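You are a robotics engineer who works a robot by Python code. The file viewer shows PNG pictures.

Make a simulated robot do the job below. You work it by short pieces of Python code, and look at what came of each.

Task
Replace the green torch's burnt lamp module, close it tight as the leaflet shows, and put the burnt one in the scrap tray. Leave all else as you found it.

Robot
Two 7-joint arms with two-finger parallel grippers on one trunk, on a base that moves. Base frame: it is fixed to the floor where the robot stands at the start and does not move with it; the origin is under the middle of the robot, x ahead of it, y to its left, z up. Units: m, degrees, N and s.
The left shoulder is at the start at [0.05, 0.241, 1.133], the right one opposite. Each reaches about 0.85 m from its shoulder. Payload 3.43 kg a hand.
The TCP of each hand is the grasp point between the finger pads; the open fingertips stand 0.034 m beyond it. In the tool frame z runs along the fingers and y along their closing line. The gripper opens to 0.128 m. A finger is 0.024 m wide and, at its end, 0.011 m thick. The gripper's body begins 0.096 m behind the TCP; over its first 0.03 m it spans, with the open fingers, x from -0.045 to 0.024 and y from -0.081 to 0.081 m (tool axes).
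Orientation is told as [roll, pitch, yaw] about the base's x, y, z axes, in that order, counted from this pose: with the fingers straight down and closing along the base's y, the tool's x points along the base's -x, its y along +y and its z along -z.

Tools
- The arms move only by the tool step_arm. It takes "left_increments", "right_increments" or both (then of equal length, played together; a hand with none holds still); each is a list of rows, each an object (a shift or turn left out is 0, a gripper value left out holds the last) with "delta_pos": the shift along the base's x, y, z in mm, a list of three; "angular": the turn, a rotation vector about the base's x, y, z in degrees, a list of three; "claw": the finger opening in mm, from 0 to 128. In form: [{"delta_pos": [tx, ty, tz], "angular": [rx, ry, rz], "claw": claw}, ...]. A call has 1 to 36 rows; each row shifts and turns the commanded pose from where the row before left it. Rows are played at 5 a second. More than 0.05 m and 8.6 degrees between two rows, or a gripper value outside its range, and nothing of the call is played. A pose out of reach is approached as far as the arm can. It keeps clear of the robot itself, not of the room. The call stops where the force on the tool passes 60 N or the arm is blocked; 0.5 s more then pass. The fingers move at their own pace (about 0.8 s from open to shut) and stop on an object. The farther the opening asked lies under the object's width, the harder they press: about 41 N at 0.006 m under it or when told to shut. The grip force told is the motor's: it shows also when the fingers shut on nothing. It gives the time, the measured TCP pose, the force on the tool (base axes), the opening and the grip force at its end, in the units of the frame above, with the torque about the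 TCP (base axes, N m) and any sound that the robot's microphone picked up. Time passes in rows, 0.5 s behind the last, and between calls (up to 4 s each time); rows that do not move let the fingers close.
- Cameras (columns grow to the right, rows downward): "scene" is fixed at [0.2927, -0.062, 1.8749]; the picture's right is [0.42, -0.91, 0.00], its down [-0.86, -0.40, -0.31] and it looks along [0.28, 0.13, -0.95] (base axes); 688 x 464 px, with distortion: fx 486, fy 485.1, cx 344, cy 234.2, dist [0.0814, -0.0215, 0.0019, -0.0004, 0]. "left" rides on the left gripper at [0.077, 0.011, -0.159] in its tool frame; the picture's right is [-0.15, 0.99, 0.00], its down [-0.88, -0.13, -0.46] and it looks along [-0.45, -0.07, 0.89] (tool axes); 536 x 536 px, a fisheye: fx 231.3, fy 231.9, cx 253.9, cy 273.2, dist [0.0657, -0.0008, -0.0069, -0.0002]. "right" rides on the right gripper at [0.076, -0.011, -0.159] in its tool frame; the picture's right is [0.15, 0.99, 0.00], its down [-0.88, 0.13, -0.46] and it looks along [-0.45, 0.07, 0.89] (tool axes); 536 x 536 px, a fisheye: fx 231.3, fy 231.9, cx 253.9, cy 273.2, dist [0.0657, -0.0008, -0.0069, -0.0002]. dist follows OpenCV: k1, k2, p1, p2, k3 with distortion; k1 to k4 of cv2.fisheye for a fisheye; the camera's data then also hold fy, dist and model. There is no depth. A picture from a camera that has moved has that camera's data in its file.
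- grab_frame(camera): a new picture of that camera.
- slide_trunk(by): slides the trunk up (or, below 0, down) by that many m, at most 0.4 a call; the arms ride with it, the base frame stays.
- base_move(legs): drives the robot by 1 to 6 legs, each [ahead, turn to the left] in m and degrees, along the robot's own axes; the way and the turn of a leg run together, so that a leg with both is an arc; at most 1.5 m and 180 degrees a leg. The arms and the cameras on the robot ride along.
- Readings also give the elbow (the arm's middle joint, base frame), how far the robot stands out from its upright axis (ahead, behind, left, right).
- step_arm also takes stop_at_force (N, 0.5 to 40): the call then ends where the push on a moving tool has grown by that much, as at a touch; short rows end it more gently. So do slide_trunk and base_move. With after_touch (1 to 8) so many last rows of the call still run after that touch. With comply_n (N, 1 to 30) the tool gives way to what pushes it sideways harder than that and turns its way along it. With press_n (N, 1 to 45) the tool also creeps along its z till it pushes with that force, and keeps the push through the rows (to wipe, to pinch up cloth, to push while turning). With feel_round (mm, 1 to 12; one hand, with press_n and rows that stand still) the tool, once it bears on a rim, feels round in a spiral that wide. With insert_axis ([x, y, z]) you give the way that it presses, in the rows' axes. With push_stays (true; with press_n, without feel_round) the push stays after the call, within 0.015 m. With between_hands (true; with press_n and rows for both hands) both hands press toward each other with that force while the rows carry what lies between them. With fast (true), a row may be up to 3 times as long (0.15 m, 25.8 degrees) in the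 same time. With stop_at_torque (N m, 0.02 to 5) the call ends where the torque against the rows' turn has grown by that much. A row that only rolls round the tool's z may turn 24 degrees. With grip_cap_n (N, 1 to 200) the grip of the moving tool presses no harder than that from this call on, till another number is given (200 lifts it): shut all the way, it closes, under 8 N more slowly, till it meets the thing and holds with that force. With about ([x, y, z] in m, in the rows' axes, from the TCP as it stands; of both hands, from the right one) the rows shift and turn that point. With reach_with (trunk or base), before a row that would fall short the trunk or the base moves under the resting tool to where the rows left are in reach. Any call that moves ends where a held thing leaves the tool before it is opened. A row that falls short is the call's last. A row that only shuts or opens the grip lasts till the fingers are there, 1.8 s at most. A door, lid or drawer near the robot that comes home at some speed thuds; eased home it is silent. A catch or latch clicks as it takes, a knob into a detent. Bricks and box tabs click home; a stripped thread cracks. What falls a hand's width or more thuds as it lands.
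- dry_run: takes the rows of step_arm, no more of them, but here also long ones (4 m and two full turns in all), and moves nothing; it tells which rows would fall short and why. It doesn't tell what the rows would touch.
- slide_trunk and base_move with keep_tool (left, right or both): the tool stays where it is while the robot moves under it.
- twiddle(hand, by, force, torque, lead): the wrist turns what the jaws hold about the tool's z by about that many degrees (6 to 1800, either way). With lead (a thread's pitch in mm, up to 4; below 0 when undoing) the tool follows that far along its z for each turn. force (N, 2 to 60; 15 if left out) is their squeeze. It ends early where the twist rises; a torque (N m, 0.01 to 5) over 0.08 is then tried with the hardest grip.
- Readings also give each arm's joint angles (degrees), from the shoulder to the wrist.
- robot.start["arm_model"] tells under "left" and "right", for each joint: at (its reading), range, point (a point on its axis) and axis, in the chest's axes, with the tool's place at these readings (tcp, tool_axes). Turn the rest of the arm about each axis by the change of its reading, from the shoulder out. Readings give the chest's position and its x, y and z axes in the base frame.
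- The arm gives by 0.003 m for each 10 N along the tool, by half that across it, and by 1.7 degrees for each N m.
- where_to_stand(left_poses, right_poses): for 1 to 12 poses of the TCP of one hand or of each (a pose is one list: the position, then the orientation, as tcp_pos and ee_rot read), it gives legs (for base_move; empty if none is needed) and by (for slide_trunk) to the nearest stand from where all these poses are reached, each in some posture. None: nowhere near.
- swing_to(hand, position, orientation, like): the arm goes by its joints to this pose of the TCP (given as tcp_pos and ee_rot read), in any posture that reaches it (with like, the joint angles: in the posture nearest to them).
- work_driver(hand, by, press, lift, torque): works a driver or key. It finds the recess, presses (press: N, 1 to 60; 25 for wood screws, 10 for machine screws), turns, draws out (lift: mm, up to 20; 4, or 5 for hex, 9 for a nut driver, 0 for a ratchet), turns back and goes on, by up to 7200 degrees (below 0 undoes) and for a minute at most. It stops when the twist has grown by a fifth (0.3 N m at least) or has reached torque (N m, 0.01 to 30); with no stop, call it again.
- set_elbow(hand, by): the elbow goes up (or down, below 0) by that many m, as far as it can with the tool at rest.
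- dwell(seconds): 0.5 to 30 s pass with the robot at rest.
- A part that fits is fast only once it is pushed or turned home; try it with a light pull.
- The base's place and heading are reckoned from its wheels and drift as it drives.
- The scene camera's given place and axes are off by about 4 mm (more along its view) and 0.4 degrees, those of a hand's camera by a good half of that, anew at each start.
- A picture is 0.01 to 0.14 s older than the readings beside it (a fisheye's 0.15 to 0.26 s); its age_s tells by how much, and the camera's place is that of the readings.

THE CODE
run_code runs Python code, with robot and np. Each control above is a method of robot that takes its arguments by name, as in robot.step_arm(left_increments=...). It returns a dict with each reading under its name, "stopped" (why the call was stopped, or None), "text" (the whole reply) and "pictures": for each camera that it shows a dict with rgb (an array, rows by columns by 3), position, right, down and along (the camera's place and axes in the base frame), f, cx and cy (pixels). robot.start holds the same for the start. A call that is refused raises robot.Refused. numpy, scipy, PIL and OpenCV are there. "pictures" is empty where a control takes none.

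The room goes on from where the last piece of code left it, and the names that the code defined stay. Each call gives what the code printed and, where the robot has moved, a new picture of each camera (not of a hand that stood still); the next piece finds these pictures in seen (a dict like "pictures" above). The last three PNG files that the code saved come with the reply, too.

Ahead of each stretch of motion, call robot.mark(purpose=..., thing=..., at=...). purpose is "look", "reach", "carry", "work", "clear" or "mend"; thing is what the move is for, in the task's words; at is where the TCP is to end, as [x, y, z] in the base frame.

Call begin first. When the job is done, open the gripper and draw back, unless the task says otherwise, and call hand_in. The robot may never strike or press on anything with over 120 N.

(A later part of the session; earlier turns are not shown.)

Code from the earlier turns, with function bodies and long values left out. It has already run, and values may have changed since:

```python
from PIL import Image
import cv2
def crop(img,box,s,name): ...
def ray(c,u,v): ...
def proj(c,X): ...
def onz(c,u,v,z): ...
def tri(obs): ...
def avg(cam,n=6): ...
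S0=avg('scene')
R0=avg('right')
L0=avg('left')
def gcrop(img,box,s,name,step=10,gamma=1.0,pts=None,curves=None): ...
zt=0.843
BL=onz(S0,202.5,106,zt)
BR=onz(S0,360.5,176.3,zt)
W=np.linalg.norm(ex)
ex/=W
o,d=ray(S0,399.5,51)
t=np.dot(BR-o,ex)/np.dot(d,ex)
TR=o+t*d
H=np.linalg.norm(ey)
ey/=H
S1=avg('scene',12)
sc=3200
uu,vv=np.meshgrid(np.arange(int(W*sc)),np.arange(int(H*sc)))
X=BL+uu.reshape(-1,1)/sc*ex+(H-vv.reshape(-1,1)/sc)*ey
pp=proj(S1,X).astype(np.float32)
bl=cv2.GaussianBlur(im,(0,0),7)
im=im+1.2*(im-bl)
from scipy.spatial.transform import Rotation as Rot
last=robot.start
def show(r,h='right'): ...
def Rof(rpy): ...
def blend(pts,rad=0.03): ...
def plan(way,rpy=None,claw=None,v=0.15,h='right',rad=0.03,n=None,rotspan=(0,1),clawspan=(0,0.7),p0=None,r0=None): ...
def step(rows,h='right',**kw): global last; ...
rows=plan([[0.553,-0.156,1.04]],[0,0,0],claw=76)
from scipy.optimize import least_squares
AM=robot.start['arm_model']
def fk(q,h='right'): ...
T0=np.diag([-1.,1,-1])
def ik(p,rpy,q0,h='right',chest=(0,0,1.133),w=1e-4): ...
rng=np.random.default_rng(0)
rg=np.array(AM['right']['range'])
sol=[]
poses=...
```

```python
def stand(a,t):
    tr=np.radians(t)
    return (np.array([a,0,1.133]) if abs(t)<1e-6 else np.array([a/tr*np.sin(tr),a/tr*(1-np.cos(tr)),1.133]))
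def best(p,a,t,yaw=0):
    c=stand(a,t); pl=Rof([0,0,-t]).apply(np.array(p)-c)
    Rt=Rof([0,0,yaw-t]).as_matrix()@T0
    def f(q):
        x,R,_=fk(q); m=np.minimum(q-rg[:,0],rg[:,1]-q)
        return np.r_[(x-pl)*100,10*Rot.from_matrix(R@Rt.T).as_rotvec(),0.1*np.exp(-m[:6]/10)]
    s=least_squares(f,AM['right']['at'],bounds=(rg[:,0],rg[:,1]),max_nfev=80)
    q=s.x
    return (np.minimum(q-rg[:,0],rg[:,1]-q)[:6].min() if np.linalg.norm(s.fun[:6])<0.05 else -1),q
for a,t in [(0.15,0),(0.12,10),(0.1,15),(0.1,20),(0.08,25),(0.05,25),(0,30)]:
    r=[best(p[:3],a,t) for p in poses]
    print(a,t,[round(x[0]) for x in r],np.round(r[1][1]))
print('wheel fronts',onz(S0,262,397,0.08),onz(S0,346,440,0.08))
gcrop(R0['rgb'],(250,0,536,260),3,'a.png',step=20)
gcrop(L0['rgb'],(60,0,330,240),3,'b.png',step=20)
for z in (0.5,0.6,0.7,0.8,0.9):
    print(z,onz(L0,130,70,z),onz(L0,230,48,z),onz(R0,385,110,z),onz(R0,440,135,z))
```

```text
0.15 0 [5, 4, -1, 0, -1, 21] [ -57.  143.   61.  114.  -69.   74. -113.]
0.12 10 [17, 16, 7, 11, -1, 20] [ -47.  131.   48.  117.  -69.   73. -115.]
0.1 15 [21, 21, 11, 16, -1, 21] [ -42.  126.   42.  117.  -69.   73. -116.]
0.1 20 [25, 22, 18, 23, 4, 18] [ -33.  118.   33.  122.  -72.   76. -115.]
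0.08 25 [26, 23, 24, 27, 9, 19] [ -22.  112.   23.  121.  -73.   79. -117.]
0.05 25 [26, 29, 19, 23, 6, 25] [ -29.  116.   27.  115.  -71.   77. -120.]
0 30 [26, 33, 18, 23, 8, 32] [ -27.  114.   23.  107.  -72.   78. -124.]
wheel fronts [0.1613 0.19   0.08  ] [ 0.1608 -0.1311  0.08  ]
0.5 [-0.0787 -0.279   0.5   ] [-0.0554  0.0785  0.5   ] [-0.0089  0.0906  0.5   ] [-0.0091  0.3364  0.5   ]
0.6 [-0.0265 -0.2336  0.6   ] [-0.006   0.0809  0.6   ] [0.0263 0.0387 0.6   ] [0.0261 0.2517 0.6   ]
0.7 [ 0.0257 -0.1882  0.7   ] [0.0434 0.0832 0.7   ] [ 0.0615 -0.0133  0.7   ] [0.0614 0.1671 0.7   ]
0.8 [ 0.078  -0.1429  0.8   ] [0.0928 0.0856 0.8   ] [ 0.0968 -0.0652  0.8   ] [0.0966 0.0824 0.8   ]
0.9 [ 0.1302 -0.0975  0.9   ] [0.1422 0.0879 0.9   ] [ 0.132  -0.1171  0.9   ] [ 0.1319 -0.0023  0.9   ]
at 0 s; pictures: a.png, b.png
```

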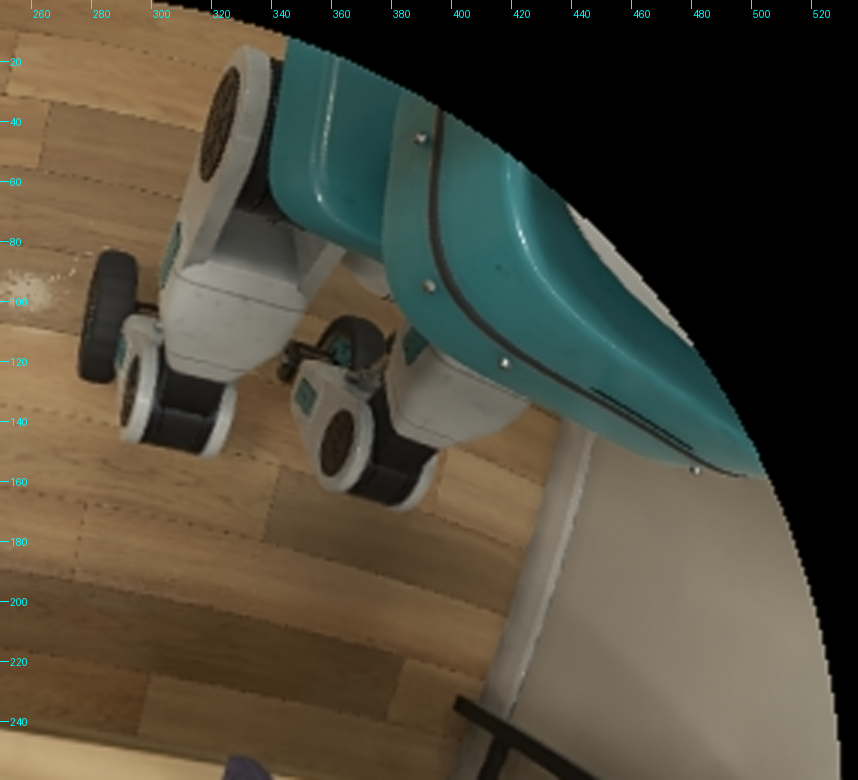

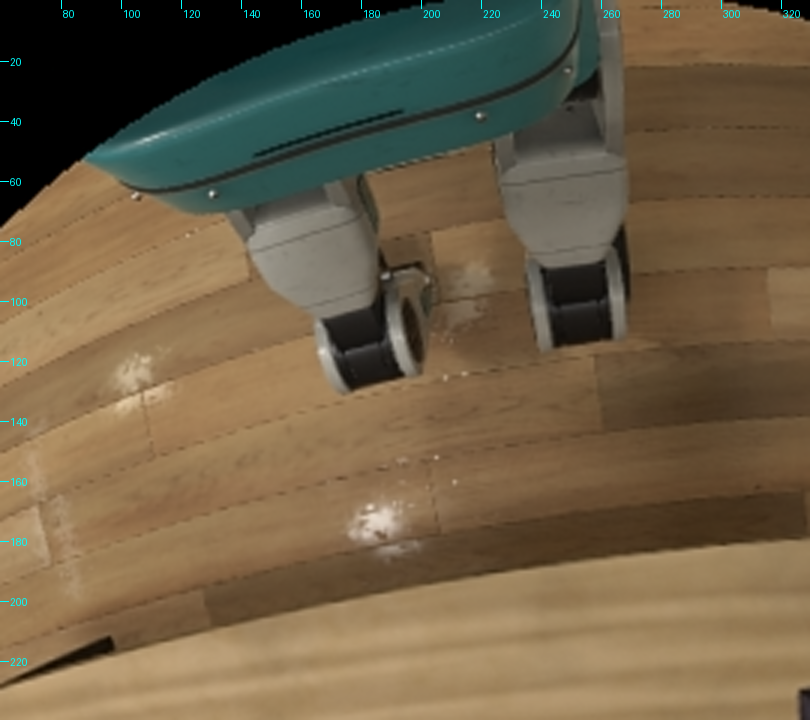

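```python
robot.mark(purpose='reach',thing="green torch's head",at=[0.505,-0.088,1.09])
last=robot.base_move(legs=[[0.08,27]])
print(last['text'])
```

```text
clock: 2.4
left_tcp_pos: [0.4267, 0.2846, 1.1723]
left_ee_rot: [-0.1, 0.0, 26.1]
left_wrist_force: [0.8, -0.5, -0.1]
left_torque: [0.04, -0.02, -0.02]
left_gripper_width: 0.128
left_gripper_force: 0.0
left_joint angles: [122.2, 20.8, -84.5, 79.5, -61.9, 110.8, -114.5]
left_elbow: [0.1997, 0.4473, 1.2934]
right_tcp_pos: [0.5023, -0.095, 1.0909]
right_ee_rot: [0.0, -0.1, 26.0]
right_wrist_force: [-0.4, 0.1, -0.5]
right_torque: [0.01, 0.0, 0.03]
right_gripper_width: 0.128
right_gripper_force: 0.1
right_joint angles: [-9.4, 128.4, 32.3, 118.6, -47.9, 87.1, -138.1]
right_elbow: [0.3762, -0.3674, 1.3276]
trunk travel left (down, up): [-0.304, 0.097]
robot x, y, heading: [0.075, 0.0185, 26.0]
stands out: [0.477, 0.28, 0.397, 0.552]
chest position: [0.0778, 0.0186, 1.1324]
chest axes: [[0.8988, 0.4383, -0.0001], [-0.4383, 0.8988, -0.0001], [0.0001, 0.0001, 1.0]]
at 2 s; pictures: scene, right, left
```

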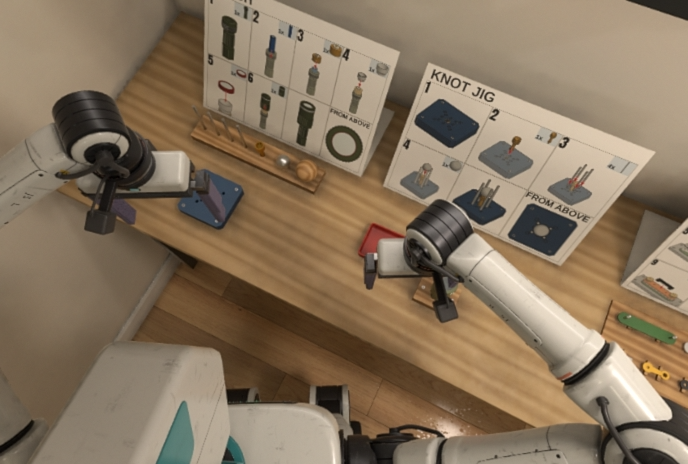

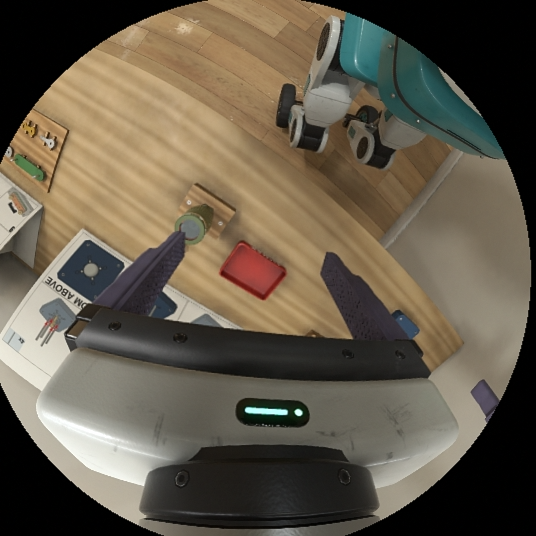

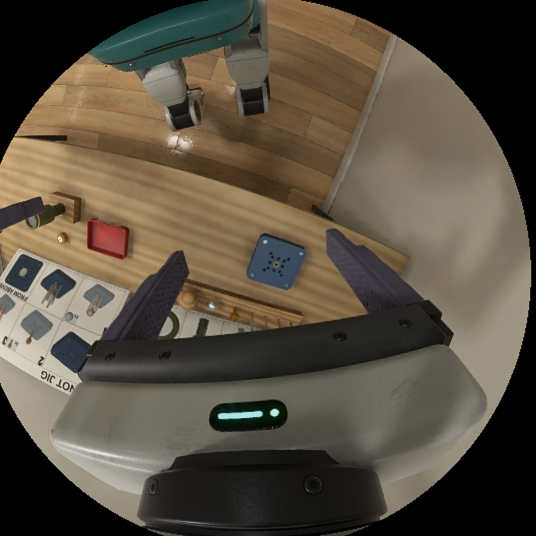

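```python
R1=avg('right',10);L1=avg('left',10)
def circ(c,x,y,z,r,n=72):
    a=np.linspace(0,2*np.pi,n+1); return proj(c,np.c_[x+r*np.cos(a),y+r*np.sin(a),np.full(n+1,z)])
gcrop(R1['rgb'],(160,175,250,255),11,'a.png',gamma=0.8)
gcrop(L1['rgb'],(15,180,105,255),11,'b.png',gamma=0.8)
gcrop(R1['rgb'],(160,175,250,255),11,'c.png',gamma=0.8,curves=[circ(R1,0.553,-0.155,0.97,0.021),circ(R1,0.553,-0.155,0.91,0.021)],pts=proj(R1,[[0.5525,-0.1877,0.8676],[0.5531,-0.1236,0.8688]]))
```

```text
diff 3.1357740216826318
diff 2.1058478595826835
at 2 s; pictures: a.png, b.png, c.png
```

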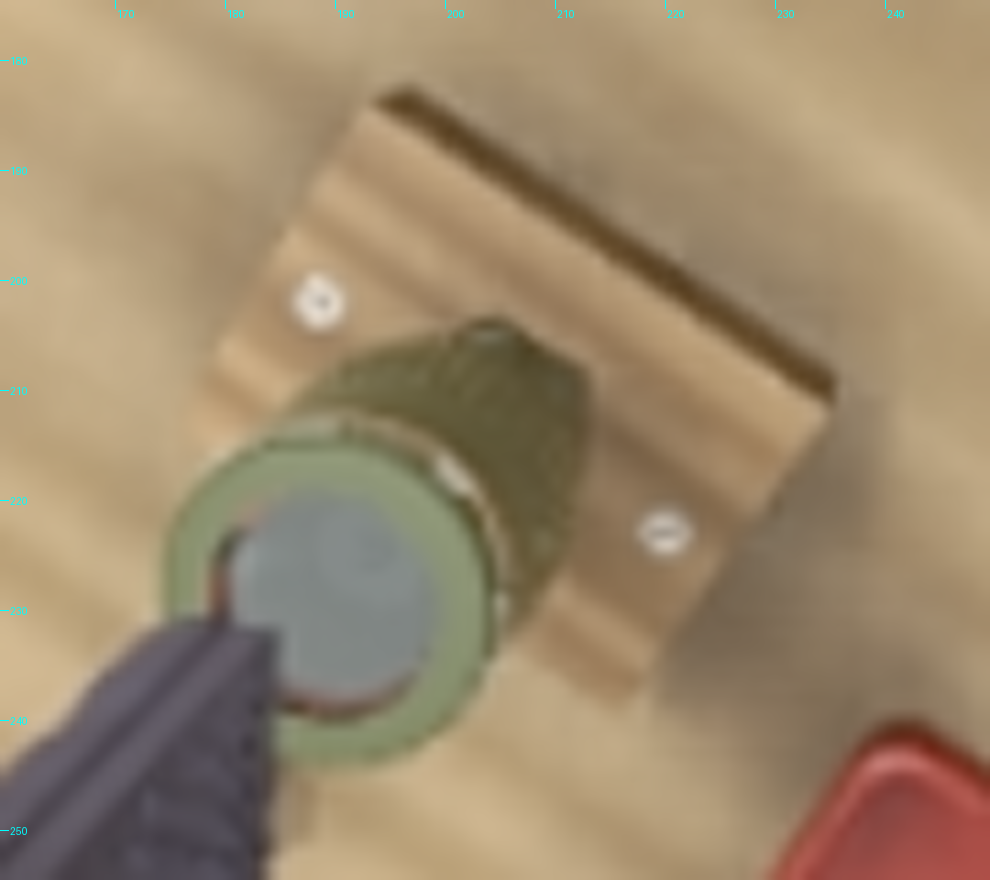

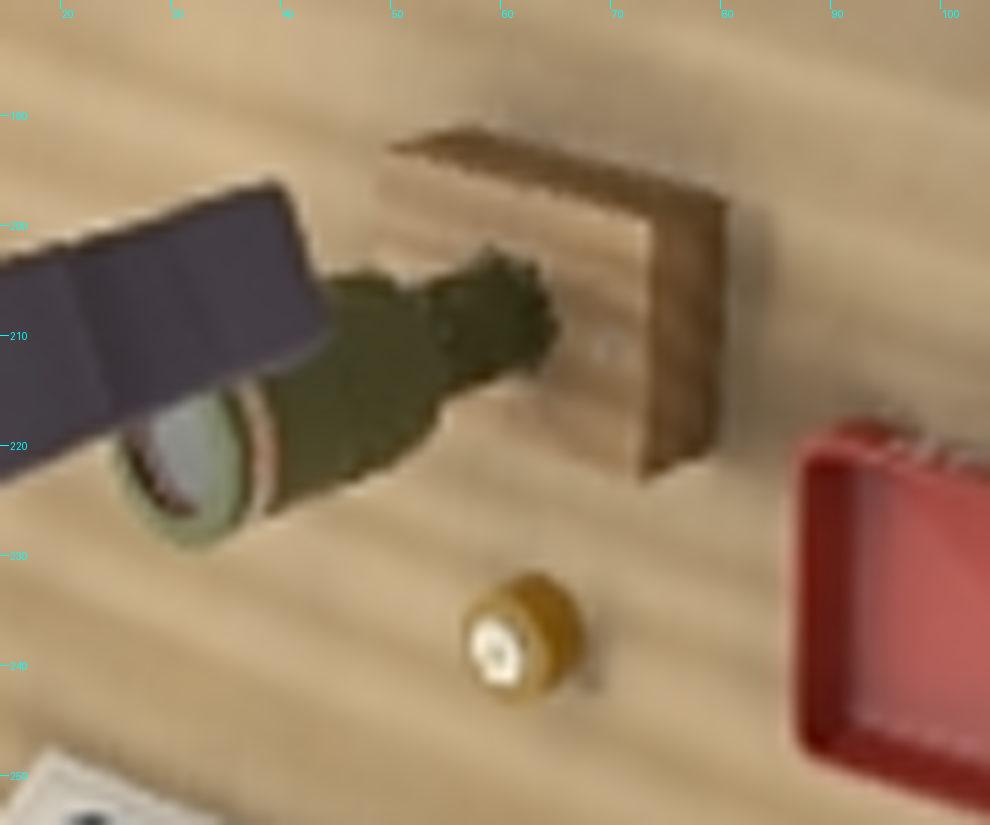

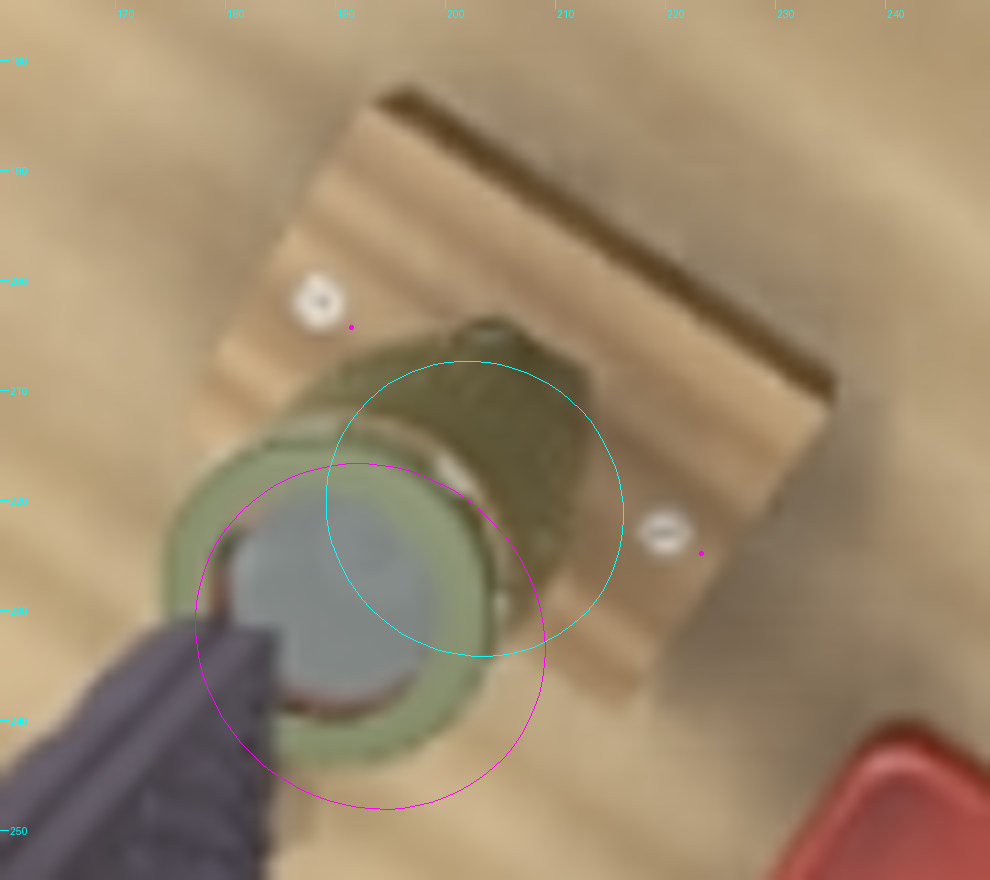

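```python
print('top',tri([(R1,189,229.5),(L1,30.6,221)]))
print('screwL',tri([(R1,220,223),(L1,70,211)]))
print('stand FL top',tri([(R1,235.3,211.5),(L1,73.7,199.5)]))
print('stand FL bot',tri([(R1,235.5,208.5),(L1,80.7,197.8)]))
print('screwR',onz(R1,188.6,201.8,0.867),onz(R1,220,223,0.867))
for z in (0.96,0.965,0.97): print(onz(R1,189,229.5,z))
print('spare',onz(L1,59.7,238.8,0.862))
for yaw in (0,-20,-40):
  for p in ([0.553,-0.161,0.96],[0.641,-0.175,0.88],[0.60,-0.03,0.885],[0.52,-0.30,0.88]):
    rows=plan([[0.553,-0.161,1.03]],[0,0,yaw],claw=76)
    print(yaw,p,robot.dry_run(right_increments=rows+plan([[p[0],p[1],1.02],p],None,p0=[0.553,-0.161,1.03],n=8))['text'])
```

```text
top (array([ 0.5523, -0.1611,  0.974 ]), [0.0017245442513407537, 0.0017245442513408155])
screwL (array([ 0.5522, -0.1302,  0.8748]), [0.0005227500175833563, 0.0005227500175834494])
stand FL top (array([ 0.5218, -0.1193,  0.875 ]), [0.0006740640024747735, 0.0006740640024746773])
stand FL bot (array([ 0.5235, -0.1205,  0.8468]), [0.0008610813771848951, 0.000861081377185065])
screwR [ 0.5516 -0.1942  0.867 ] [ 0.554  -0.1301  0.867 ]
[ 0.5561 -0.1624  0.96  ]
[ 0.5541 -0.162   0.965 ]
[ 0.5521 -0.1616  0.97  ]
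spare [ 0.6422 -0.1792  0.862 ]
0 [0.553, -0.161, 0.96] every row is in reach
0 [0.641, -0.175, 0.88] every row is in reach
0 [0.6, -0.03, 0.885] every row is in reach
0 [0.52, -0.3, 0.88] every row is in reach
-20 [0.553, -0.161, 0.96] every row is in reach
-20 [0.641, -0.175, 0.88] every row is in reach
-20 [0.6, -0.03, 0.885] every row is in reach
-20 [0.52, -0.3, 0.88] every row is in reach
-40 [0.553, -0.161, 0.96] every row is in reach
-40 [0.641, -0.175, 0.88] every row is in reach
-40 [0.6, -0.03, 0.885] every row is in reach
-40 [0.52, -0.3, 0.88] every row is in reach
at 2 s; pictures: scene
```

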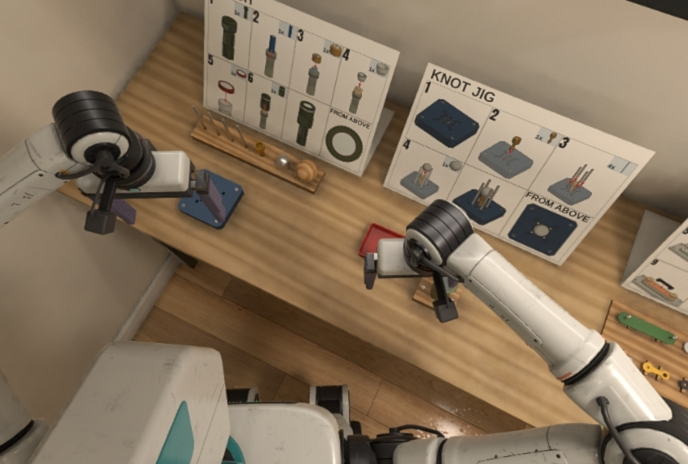

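```python
robot.mark(purpose='reach',thing="green torch's head",at=[0.552,-0.1615,0.96])
step(plan([[0.552,-0.1615,1.06],[0.552,-0.1615,1.018]],[0,0,-45],claw=72))
R2=avg('right',10)
gcrop(R2['rgb'],(195,215,315,335),8,'a.png',gamma=0.8,curves=[circ(R2,0.552,-0.1615,0.972,0.020),circ(R2,0.552,-0.1615,0.912,0.020)])
print(last['text'])
```

```text
t 5.4 stop None pos [0.5532, -0.1616, 1.0178] rot [-0.2, 0.1, -45.1] F [0.2, 0.0, -0.1] T [-0.01, -0.03, 0.0] w 0.0717 g 0.1 q [-3.6, 126.5, 7.0, 118.2, -56.0, 75.8, -81.7]
diff 5.542919729709661
clock: 5.4
left_tcp_pos: [0.4267, 0.2846, 1.1724]
left_ee_rot: [-0.1, 0.0, 26.1]
left_wrist_force: [0.5, 1.5, -1.1]
left_torque: [-0.01, 0.01, 0.0]
left_gripper_width: 0.128
left_gripper_force: 0.1
left_joint angles: [122.2, 20.8, -84.5, 79.4, -61.9, 110.8, -114.5]
left_elbow: [0.1997, 0.4473, 1.2934]
right_tcp_pos: [0.5532, -0.1616, 1.0178]
right_ee_rot: [-0.2, 0.1, -45.1]
right_wrist_force: [0.2, 0.0, -0.1]
right_torque: [-0.01, -0.03, 0.0]
right_gripper_width: 0.0717
right_gripper_force: 0.1
right_joint angles: [-3.6, 126.5, 7.0, 118.2, -56.0, 75.8, -81.7]
right_elbow: [0.3644, -0.3852, 1.3164]
right joints allow a turn about the tool's z of: [270.0, -100.0]
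trunk travel left (down, up): [-0.304, 0.097]
robot x, y, heading: [0.075, 0.0185, 26.0]
stands out: [0.477, 0.28, 0.397, 0.563]
chest position: [0.0778, 0.0186, 1.1319]
chest axes: [[0.8988, 0.4384, 0.0], [-0.4384, 0.8988, 0.0], [0.0, 0.0001, 1.0]]
at 5 s; pictures: scene, right, a.png
```

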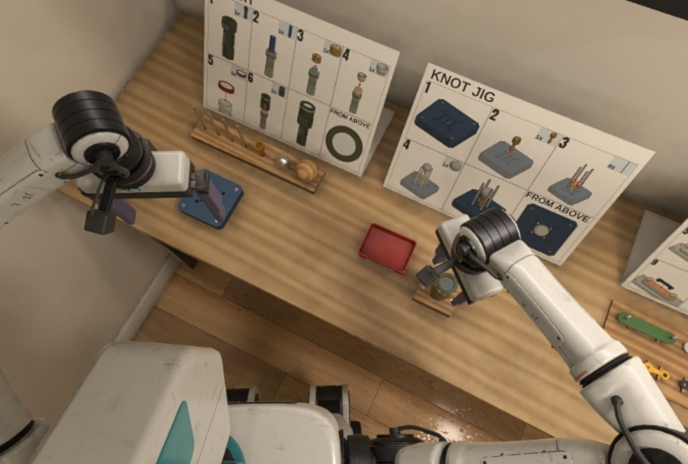

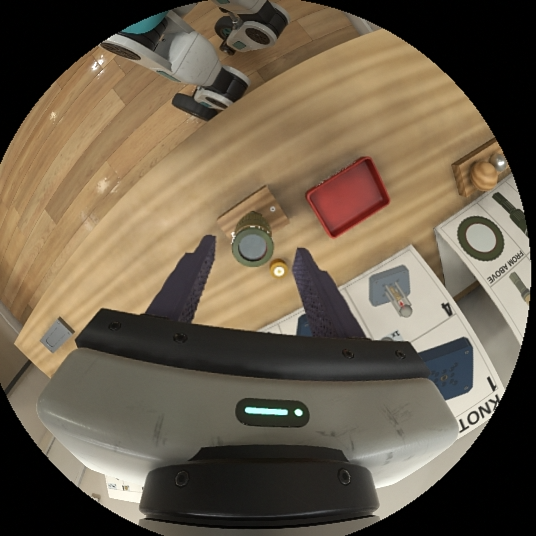

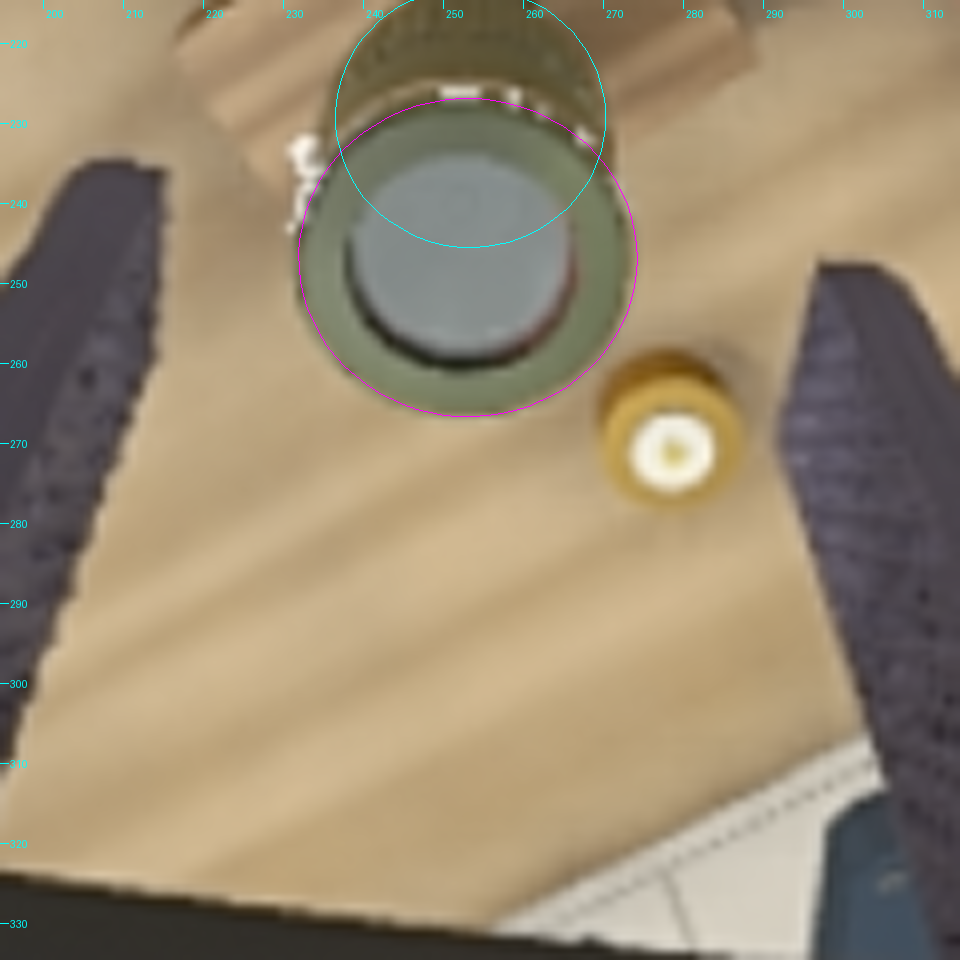

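```python
def toolR(r,h='right'): return Rof(r[h+'_ee_rot']).as_matrix()@T0
def snap(cam='right',n=8):
    rs=[robot.grab_frame(camera=cam) for i in range(n)]
    c=dict(rs[-1]['pictures'][cam]); c['rgb']=np.mean([r['pictures'][cam]['rgb'].astype(float) for r in rs[1:]],0)
    if cam!='scene':
        rr=rs[-1] if cam+'_tcp_pos' in rs[-1] else last
        c['tcp']=np.array(rr[cam+'_tcp_pos']); c['Rt']=toolR(rr,cam); c['w']=rr[cam+'_gripper_width']
    return c
print(robot.grab_frame(camera='right').keys())
R2=snap()
Rt=R2['Rt']
print(R2['tcp'],Rt.T@(R2['position']-R2['tcp']),Rt.T@R2['right'],Rt.T@R2['down'],Rt.T@R2['along'])
def fing(c,w=None):
    w=c['w'] if w is None else w; out=[]
    for s in (-1,1):
        pts=np.array([[0.012,s*w/2,-0.02],[0.012,s*w/2,0.034],[-0.012,s*w/2,0.034],[-0.012,s*w/2,-0.02]])
        out.append(proj(c,c['tcp']+pts@c['Rt'].T))
    return out
gcrop(R2['rgb'],(180,205,330,335),7,'a.png',gamma=0.7,curves=fing(R2))
R1['tcp']=np.array([0.5023,-0.095,1.0909]);R1['Rt']=Rof([0,-0.1,26.0]).as_matrix()@T0;R1['w']=0.128
gcrop(R1['rgb'],(150,205,360,335),5,'b.png',gamma=0.7,curves=fing(R1))
print(fing(R2),fing(R1))
```

```text
dict_keys(['stopped', 'text', 'taken', 'pictures'])
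[ 0.5532 -0.1616  1.0178] [ 0.0775 -0.0112 -0.1589] [ 0.146   0.9893 -0.0004] [-0.8809  0.1298 -0.4552] [-0.4502  0.0668  0.8904]
[array([[202.7633, 260.0808],
       [215.0862, 235.1192],
       [213.0567, 259.9515],
       [201.3216, 290.7007]]), array([[307.7632, 274.09  ],
       [295.1719, 246.3377],
       [289.586 , 270.1701],
       [299.4912, 302.9266]])] [array([[162.7994, 253.267 ],
       [184.3535, 230.0995],
       [183.6898, 255.0144],
       [163.8906, 284.0151]]), array([[345.8275, 277.7474],
       [325.3782, 249.8484],
       [318.6743, 273.0626],
       [335.6587, 305.5315]])]
at 5 s; pictures: a.png, b.png
```

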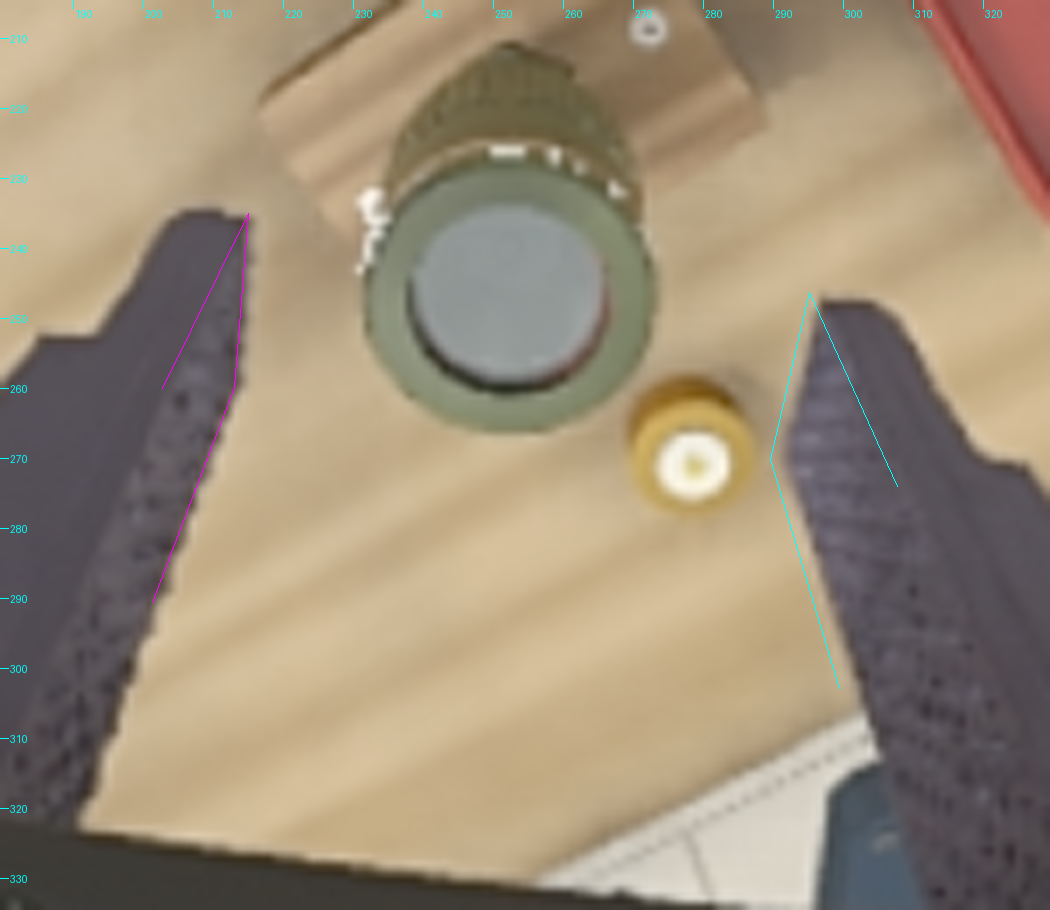

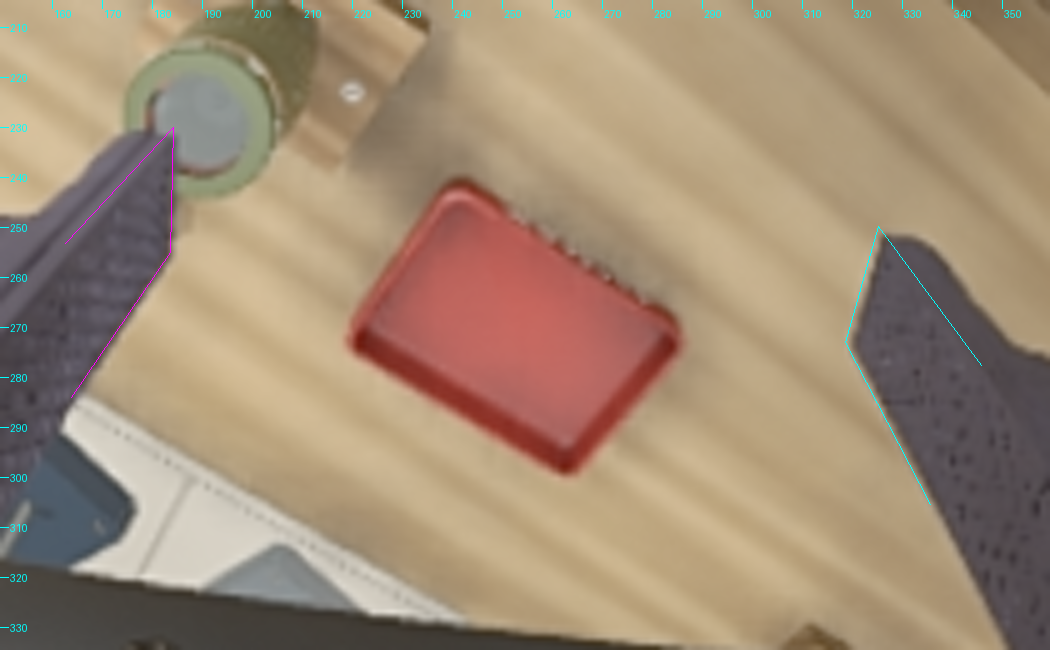

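```python
def corr(c,du=1.1,dv=0.3):
    d=dict(c); d['cx']=c['cx']+du; d['cy']=c['cy']+dv; return d
X,e=tri([(corr(R1),189,229.3),(corr(R2),252.3,247.1)]);print(X,e)
step(plan([[0.5512,-0.1625,0.962]],[0,0,-45],claw=56,v=0.09))
R3=snap()
gcrop(R3['rgb'],(195,215,315,335),8,'a.png',gamma=0.8,curves=[circ(corr(R3),0.5512,-0.1625,0.972,0.0195)]+fing(corr(R3)))
```

```text
[ 0.5504 -0.1625  0.9735] [0.0005041920651552034, 0.000504192065154939]
t 6.9 stop None pos [0.5505, -0.1629, 0.962] rot [0.2, 0.0, -45.1] F [0.3, 0.1, -0.7] T [-0.01, 0.02, -0.02] w 0.0555 g 0.1 q [-7.8, 123.6, 3.2, 122.8, -63.7, 67.9, -78.0]
at 7 s; pictures: scene, right, a.png
```

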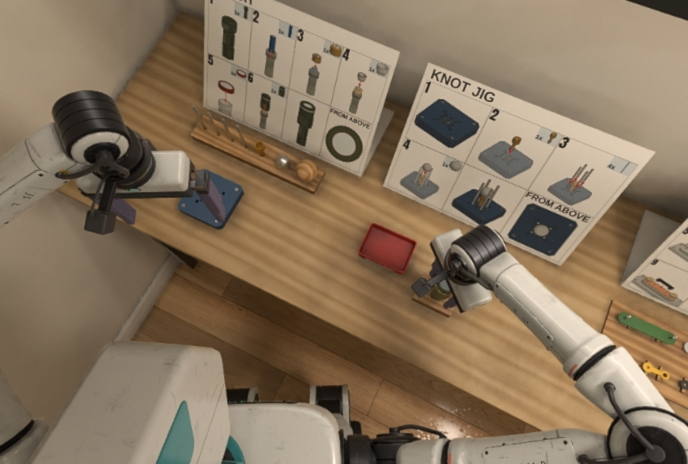

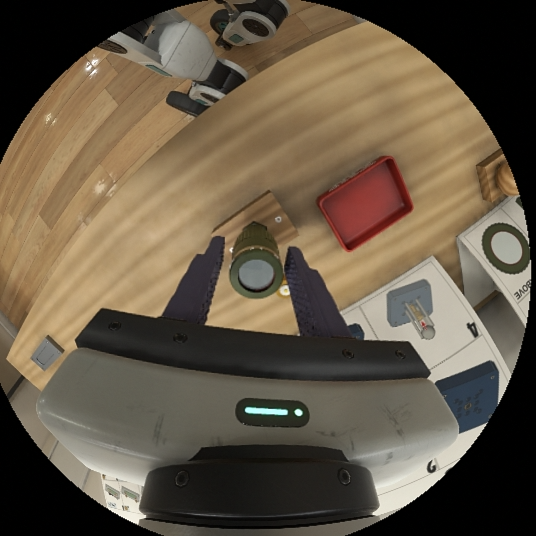

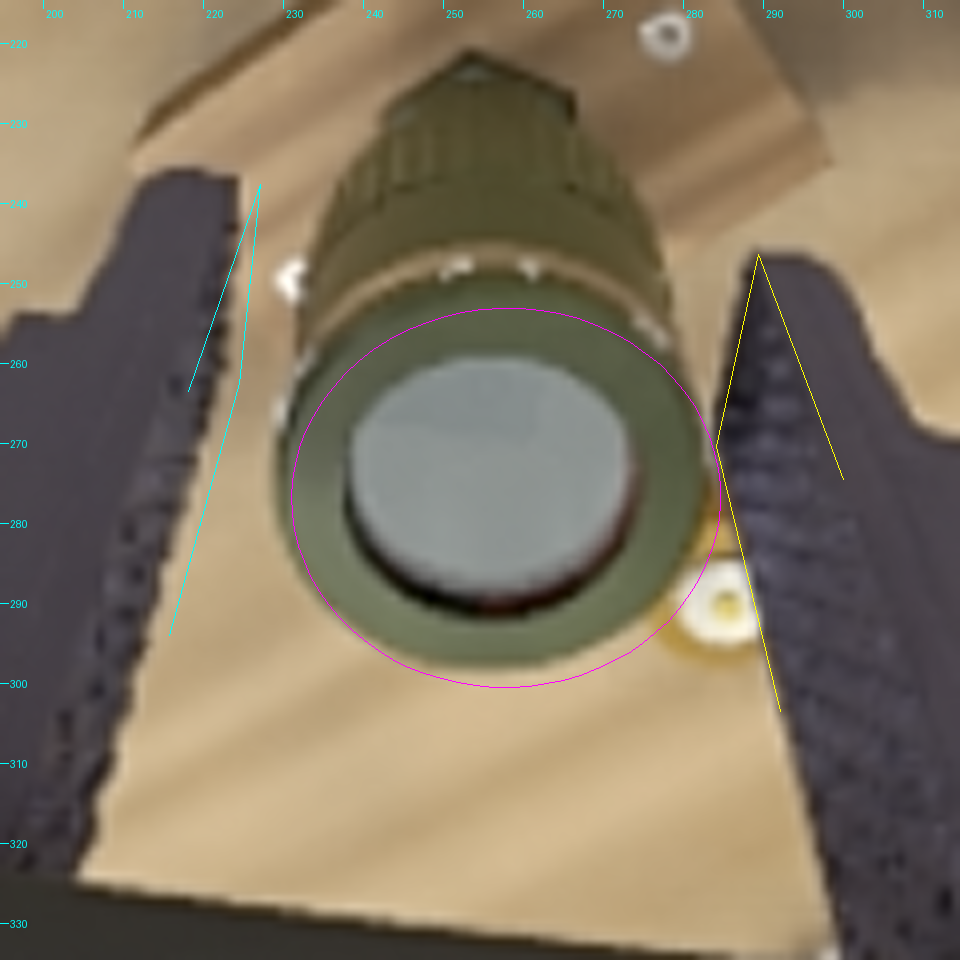

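```python
R0['tcp']=np.array([0.3323,-0.2876,1.0908]);R0['Rt']=Rof([0,0.1,0]).as_matrix()@T0;R0['w']=0.128
for c in (R0,R1,R2,R3):
    Rt=c['Rt'];print(c['tcp'],Rt.T@(c['position']-c['tcp']),Rt.T@c['right'],Rt.T@c['down'],Rt.T@c['along'])
CT=np.array([np.mean([c['Rt'].T@c[k] for c in (R0,R1,R2,R3)],0) for k in ('right','down','along')])
U,_,V=np.linalg.svd(CT);CT=U@V
CP=np.array([0.0765,-0.0112,-0.159])
def tc(c,du=0,dv=0):
    d=dict(c); d['position']=CP; d['right'],d['down'],d['along']=CT; d['cx']=253.9+du; d['cy']=273.2+dv; d['tcp']=np.zeros(3); d['Rt']=np.eye(3); return d
ims=[gcrop(c['rgb'],(170,220,345,290),6,None,gamma=0.7,curves=fing(tc(c))) for c in (R0,R2,R3)]
Image.fromarray(np.vstack([np.array(i) for i in ims])).save('a.png')
from scipy.ndimage import map_coordinates
def edge_u(img,u,v,half=4):
    us=np.arange(u-half,u+half,0.1); g=map_coordinates(img[:,:,0],[np.full_like(us,v),us],order=3); d=np.abs(np.gradient(g)); return us[np.argmax(d)]
for c in (R0,R2,R3):
    t=tc(c);out=[]
    for s in (-1,1):
        for x,z in ((0.006,0.034),(-0.006,0.034),(-0.012,0.02),(-0.012,0.0),(-0.012,-0.02)):
            u,v=proj(t,[x,s*c['w']/2,z])[0]; out.append(edge_u(c['rgb'],u,v)-u)
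    print(np.round(out,1))
```

```text
[ 0.3323 -0.2876  1.0908] [ 0.0771 -0.0116 -0.1597] [ 0.1462  0.9892 -0.0017] [-0.8796  0.1292 -0.4577] [-0.4526  0.0685  0.889 ]
[ 0.5023 -0.095   1.0909] [ 0.076  -0.0113 -0.1587] [0.1453 0.9893 0.0006] [-0.8815  0.1298 -0.4539] [-0.4491  0.0653  0.8911]
[ 0.5532 -0.1616  1.0178] [ 0.0775 -0.0112 -0.1589] [ 0.146   0.9893 -0.0004] [-0.8809  0.1298 -0.4552] [-0.4502  0.0668  0.8904]
[ 0.5505 -0.1629  0.962 ] [ 0.0783 -0.0128 -0.1579] [0.146  0.9893 0.0005] [-0.8802  0.1301 -0.4563] [-0.4515  0.0662  0.8898]
[0.8 0.3 1.3 1.4 1.5 1.3 1.4 1.3 0.9 1.5]
[0.4 0.6 0.8 1.1 2.2 1.5 2.  1.4 1.2 1.8]
[0.7 0.7 0.8 1.7 1.1 1.9 1.9 1.6 2.4 2.2]
at 7 s; pictures: a.png
```

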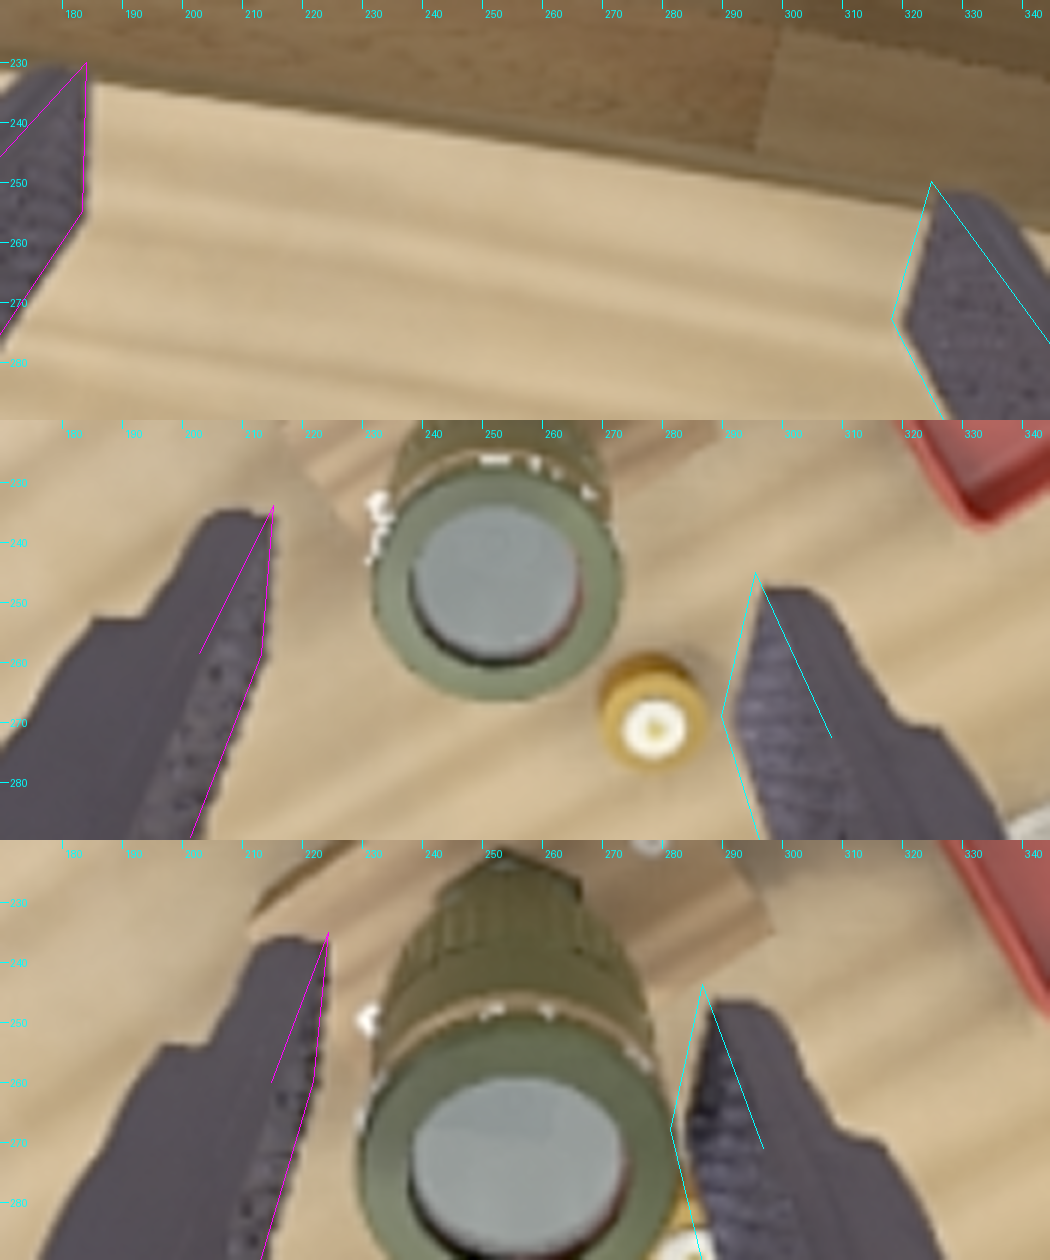

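```python
CPn=np.array([0.0765,-0.0113,-0.159])
CP=CPn-0.00112*CT[0]-0.00105*CT[1]
def campose(c):
    Rw=np.array([c['right'],c['down'],c['along']]); Rt=Rw.T@CT
    U,_,V=np.linalg.svd(Rt);Rt=U@V
    return c['position']-Rt@CPn,Rt
def wc(c):
    p,Rt=campose(c); d=dict(c); d['position']=p+Rt@CP; d['tcp']=p; d['Rt']=Rt; return d
def rpy_of(Rt): return Rot.from_matrix(Rt@T0).as_euler('xyz',degrees=True)
for c in (R0,R1,R2,R3):
    p,Rt=campose(c);print(p,rpy_of(Rt),c['tcp'],rpy_of(c['Rt']))
def edges(c,x,y,z,r,arcs=((0,360),),half=2.5,da=5,ch=None,sign=0):
    # arcs in picture angles (0 right, 90 down)
    cen=proj(c,[x,y,z])[0]; pts=circ(c,x,y,z,r,int(360/da))[:-1]; out=[]
    for p in pts:
        d=p-cen; a=np.degrees(np.arctan2(d[1],d[0]))%360
        if not any(((a-lo)%360)<=(hi-lo) for lo,hi in arcs): continue
        d/=np.linalg.norm(d); ts=np.arange(-half,half+.01,0.1); q=p+ts[:,None]*d
        g=np.array([map_coordinates(c['rgb'][:,:,k],[q[:,1],q[:,0]],order=3,prefilter=False) for k in range(3)])
        dg=np.gradient(g,axis=1)
        m=np.linalg.norm(dg,axis=0) if ch is None else (np.array(ch)@dg)
        i=np.argmax(m)
        if 0<i<len(ts)-1: out.append(q[i])
    return np.array(out)
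def cres(c,pts,x,y,z,r):
    Q=np.array([onz(c,u,v,z) for u,v in pts]); return np.hypot(Q[:,0]-x,Q[:,1]-y)-r
def fitc(c,pts,x0,free):
    x0=np.array(x0,float)
    def f(a):
        x=x0.copy();x[free]=a;return cres(c,pts,*x)*1000
    s=least_squares(f,x0[free],loss='soft_l1',f_scale=0.2,x_scale=1e-3); x=x0.copy();x[free]=s.x; return x,float(np.std(s.fun))
E={}
for nm,c,arcs in (('1',R1,((40,100),(175,215))),('2',R2,((-10,190),)),('3',R3,((40,180),))):
    w=wc(c); E[nm]=edges(w,0.5505,-0.1625,0.972,0.0195,arcs,half=3.5,ch=[1,0.3,0])
    for z in (0.969,0.972,0.975): print(nm,len(E[nm]),fitc(w,E[nm],[0.551,-0.1625,z,0.0195],[0,1,3]))
for r in (0.019,0.0195,0.02): print('tool',fitc(tc(R3),E['3'],[0,0,-0.01,r],[0,1,2]))
gcrop(R3['rgb'],(195,215,315,335),8,'a.png',gamma=0.8,pts=E['3'],curves=[circ(tc(R3),0,0,-0.01,0.0195),circ(tc(R3),0,0,0.05,0.02),circ(tc(R3),0,0,-0.01,0.0135)]+fing(tc(R3)))
```

```text
[ 0.332  -0.2876  1.0916] [ 0.1042 -0.0128  0.021 ] [ 0.3323 -0.2876  1.0908] [0.  0.1 0. ]
[ 0.5026 -0.0951  1.0905] [-0.0715  0.0156 25.9671] [ 0.5023 -0.095   1.0909] [ 0.  -0.1 26. ]
[ 0.5524 -0.1607  1.0177] [ -0.1981   0.1391 -45.0944] [ 0.5532 -0.1616  1.0178] [ -0.2   0.1 -45.1]
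[ 0.5482 -0.1629  0.961 ] [  0.1654  -0.042  -45.0941] [ 0.5505 -0.1629  0.962 ] [  0.2   0.  -45.1]
1 16 (array([ 0.5512, -0.1628,  0.969 ,  0.0206]), 1.7035061154537892)
1 16 (array([ 0.55  , -0.1626,  0.972 ,  0.0204]), 1.6847212201439674)
1 16 (array([ 0.5488, -0.1623,  0.975 ,  0.0202]), 1.6659348137265322)
2 40 (array([ 0.5509, -0.163 ,  0.969 ,  0.0203]), 0.14408774618816117)
2 40 (array([ 0.5501, -0.1623,  0.972 ,  0.02  ]), 0.1419906572790829)
2 40 (array([ 0.5492, -0.1616,  0.975 ,  0.0197]), 0.13989400463562204)
3 27 (array([ 0.549 , -0.1631,  0.969 ,  0.0201]), 0.103647230581762)
3 27 (array([ 0.5477, -0.1622,  0.972 ,  0.0197]), 0.10156904376974868)
3 27 (array([ 0.5464, -0.1613,  0.975 ,  0.0193]), 0.09949144619713106)
tool (array([ 0.0034, -0.0003, -0.016 ,  0.019 ]), 0.09831991194264302)
tool (array([ 0.0015, -0.    , -0.0122,  0.0195]), 0.10091995373587684)
tool (array([-0.0005,  0.0003, -0.0085,  0.02  ]), 0.10352083973355185)
at 7 s; pictures: a.png
```

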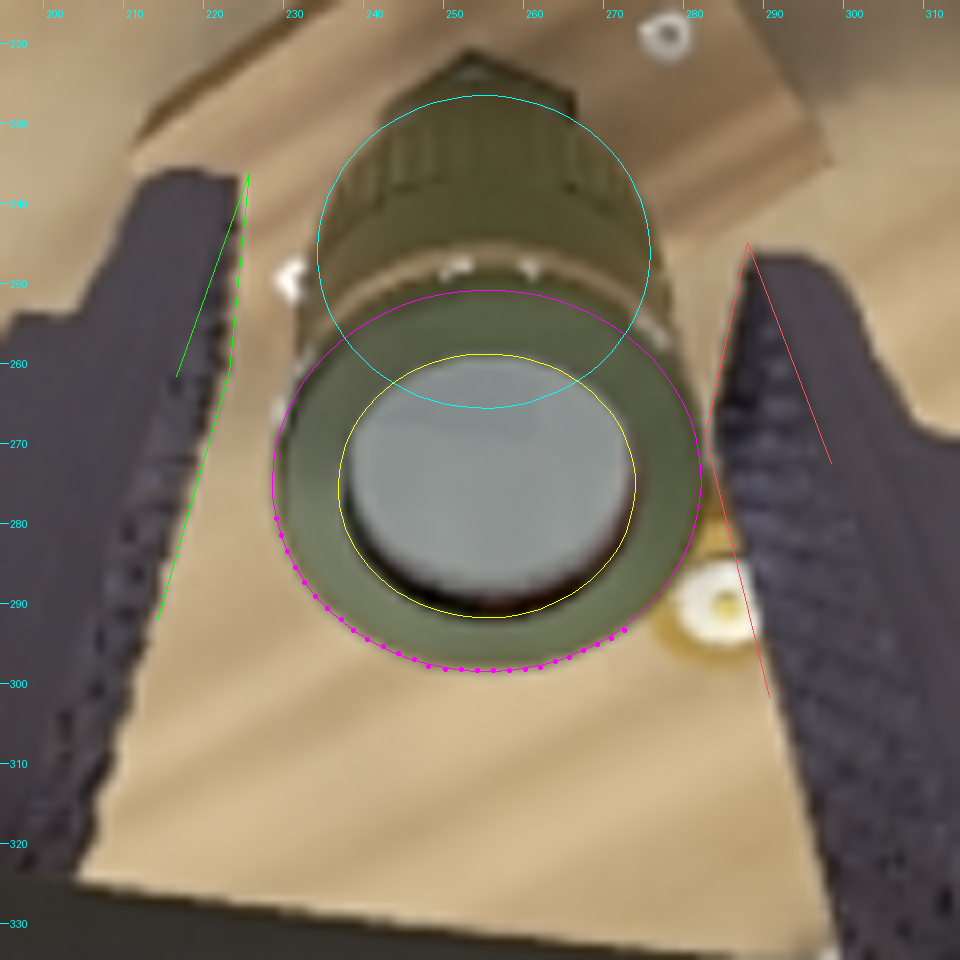

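```python
robot.mark(purpose='work',thing="green torch's head",at=[0.550,-0.1628,0.962])
step([{'claw':28}])
R4=snap()
F=np.array(last['right_wrist_force'])
if np.linalg.norm(F)<10:
    step([{'angular':[0,0,a],'delta_pos':[0,0,2*a/360]} for a in (4,8,12,16,18,16,10,4)],stop_at_torque=1.5)
    R5=snap()
    ims=[gcrop(c['rgb'],(200,200,320,320),6,None,gamma=0.7,curves=[circ(tc(c),0,0,-0.01,0.0195)]) for c in (R4,R5)]
    Image.fromarray(np.hstack([np.array(i) for i in ims])).save('a.png')
print(last['text'])
```

```text
t 7.4 stop None pos [0.5492, -0.1637, 0.961] rot [0.3, 0.0, -45.1] F [1.4, 1.2, 0.5] T [0.02, 0.02, 0.02] w 0.0397 g 40.7 q [-7.8, 123.6, 3.2, 122.7, -63.6, 67.9, -78.0]
t 9.3 stop None pos [0.5511, -0.165, 0.962] rot [0.0, 0.3, 43.0] F [-1.4, -2.5, -1.9] T [-0.22, 0.07, -0.05] w 0.0399 g 40.9 q [-11.8, 112.8, 13.2, 122.0, -70.5, 79.1, -161.9]
clock: 9.3
left_tcp_pos: [0.4268, 0.2842, 1.1725]
left_ee_rot: [-0.1, 0.0, 26.1]
left_wrist_force: [0.1, -0.3, 1.2]
left_torque: [0.0, -0.03, 0.01]
left_gripper_width: 0.128
left_gripper_force: 0.0
left_joint angles: [122.2, 20.8, -84.5, 79.4, -61.9, 110.8, -114.5]
left_elbow: [0.1984, 0.4475, 1.2931]
right_tcp_pos: [0.5511, -0.165, 0.962]
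right_ee_rot: [0.0, 0.3, 43.0]
right_wrist_force: [-1.4, -2.5, -1.9]
right_torque: [-0.22, 0.07, -0.05]
right_gripper_width: 0.0399
right_gripper_force: 40.9
right_joint angles: [-11.8, 112.8, 13.2, 122.0, -70.5, 79.1, -161.9]
right_elbow: [0.3913, -0.4138, 1.2475]
right joints allow a turn about the tool's z of: [350.0, -10.0]
trunk travel left (down, up): [-0.304, 0.097]
robot x, y, heading: [0.075, 0.0185, 26.0]
stands out: [0.476, 0.28, 0.396, 0.599]
chest position: [0.0779, 0.0182, 1.132]
chest axes: [[0.8988, 0.4384, 0.0001], [-0.4384, 0.8988, 0.0004], [0.0, -0.0004, 1.0]]
at 9 s; pictures: scene, right, a.png
```

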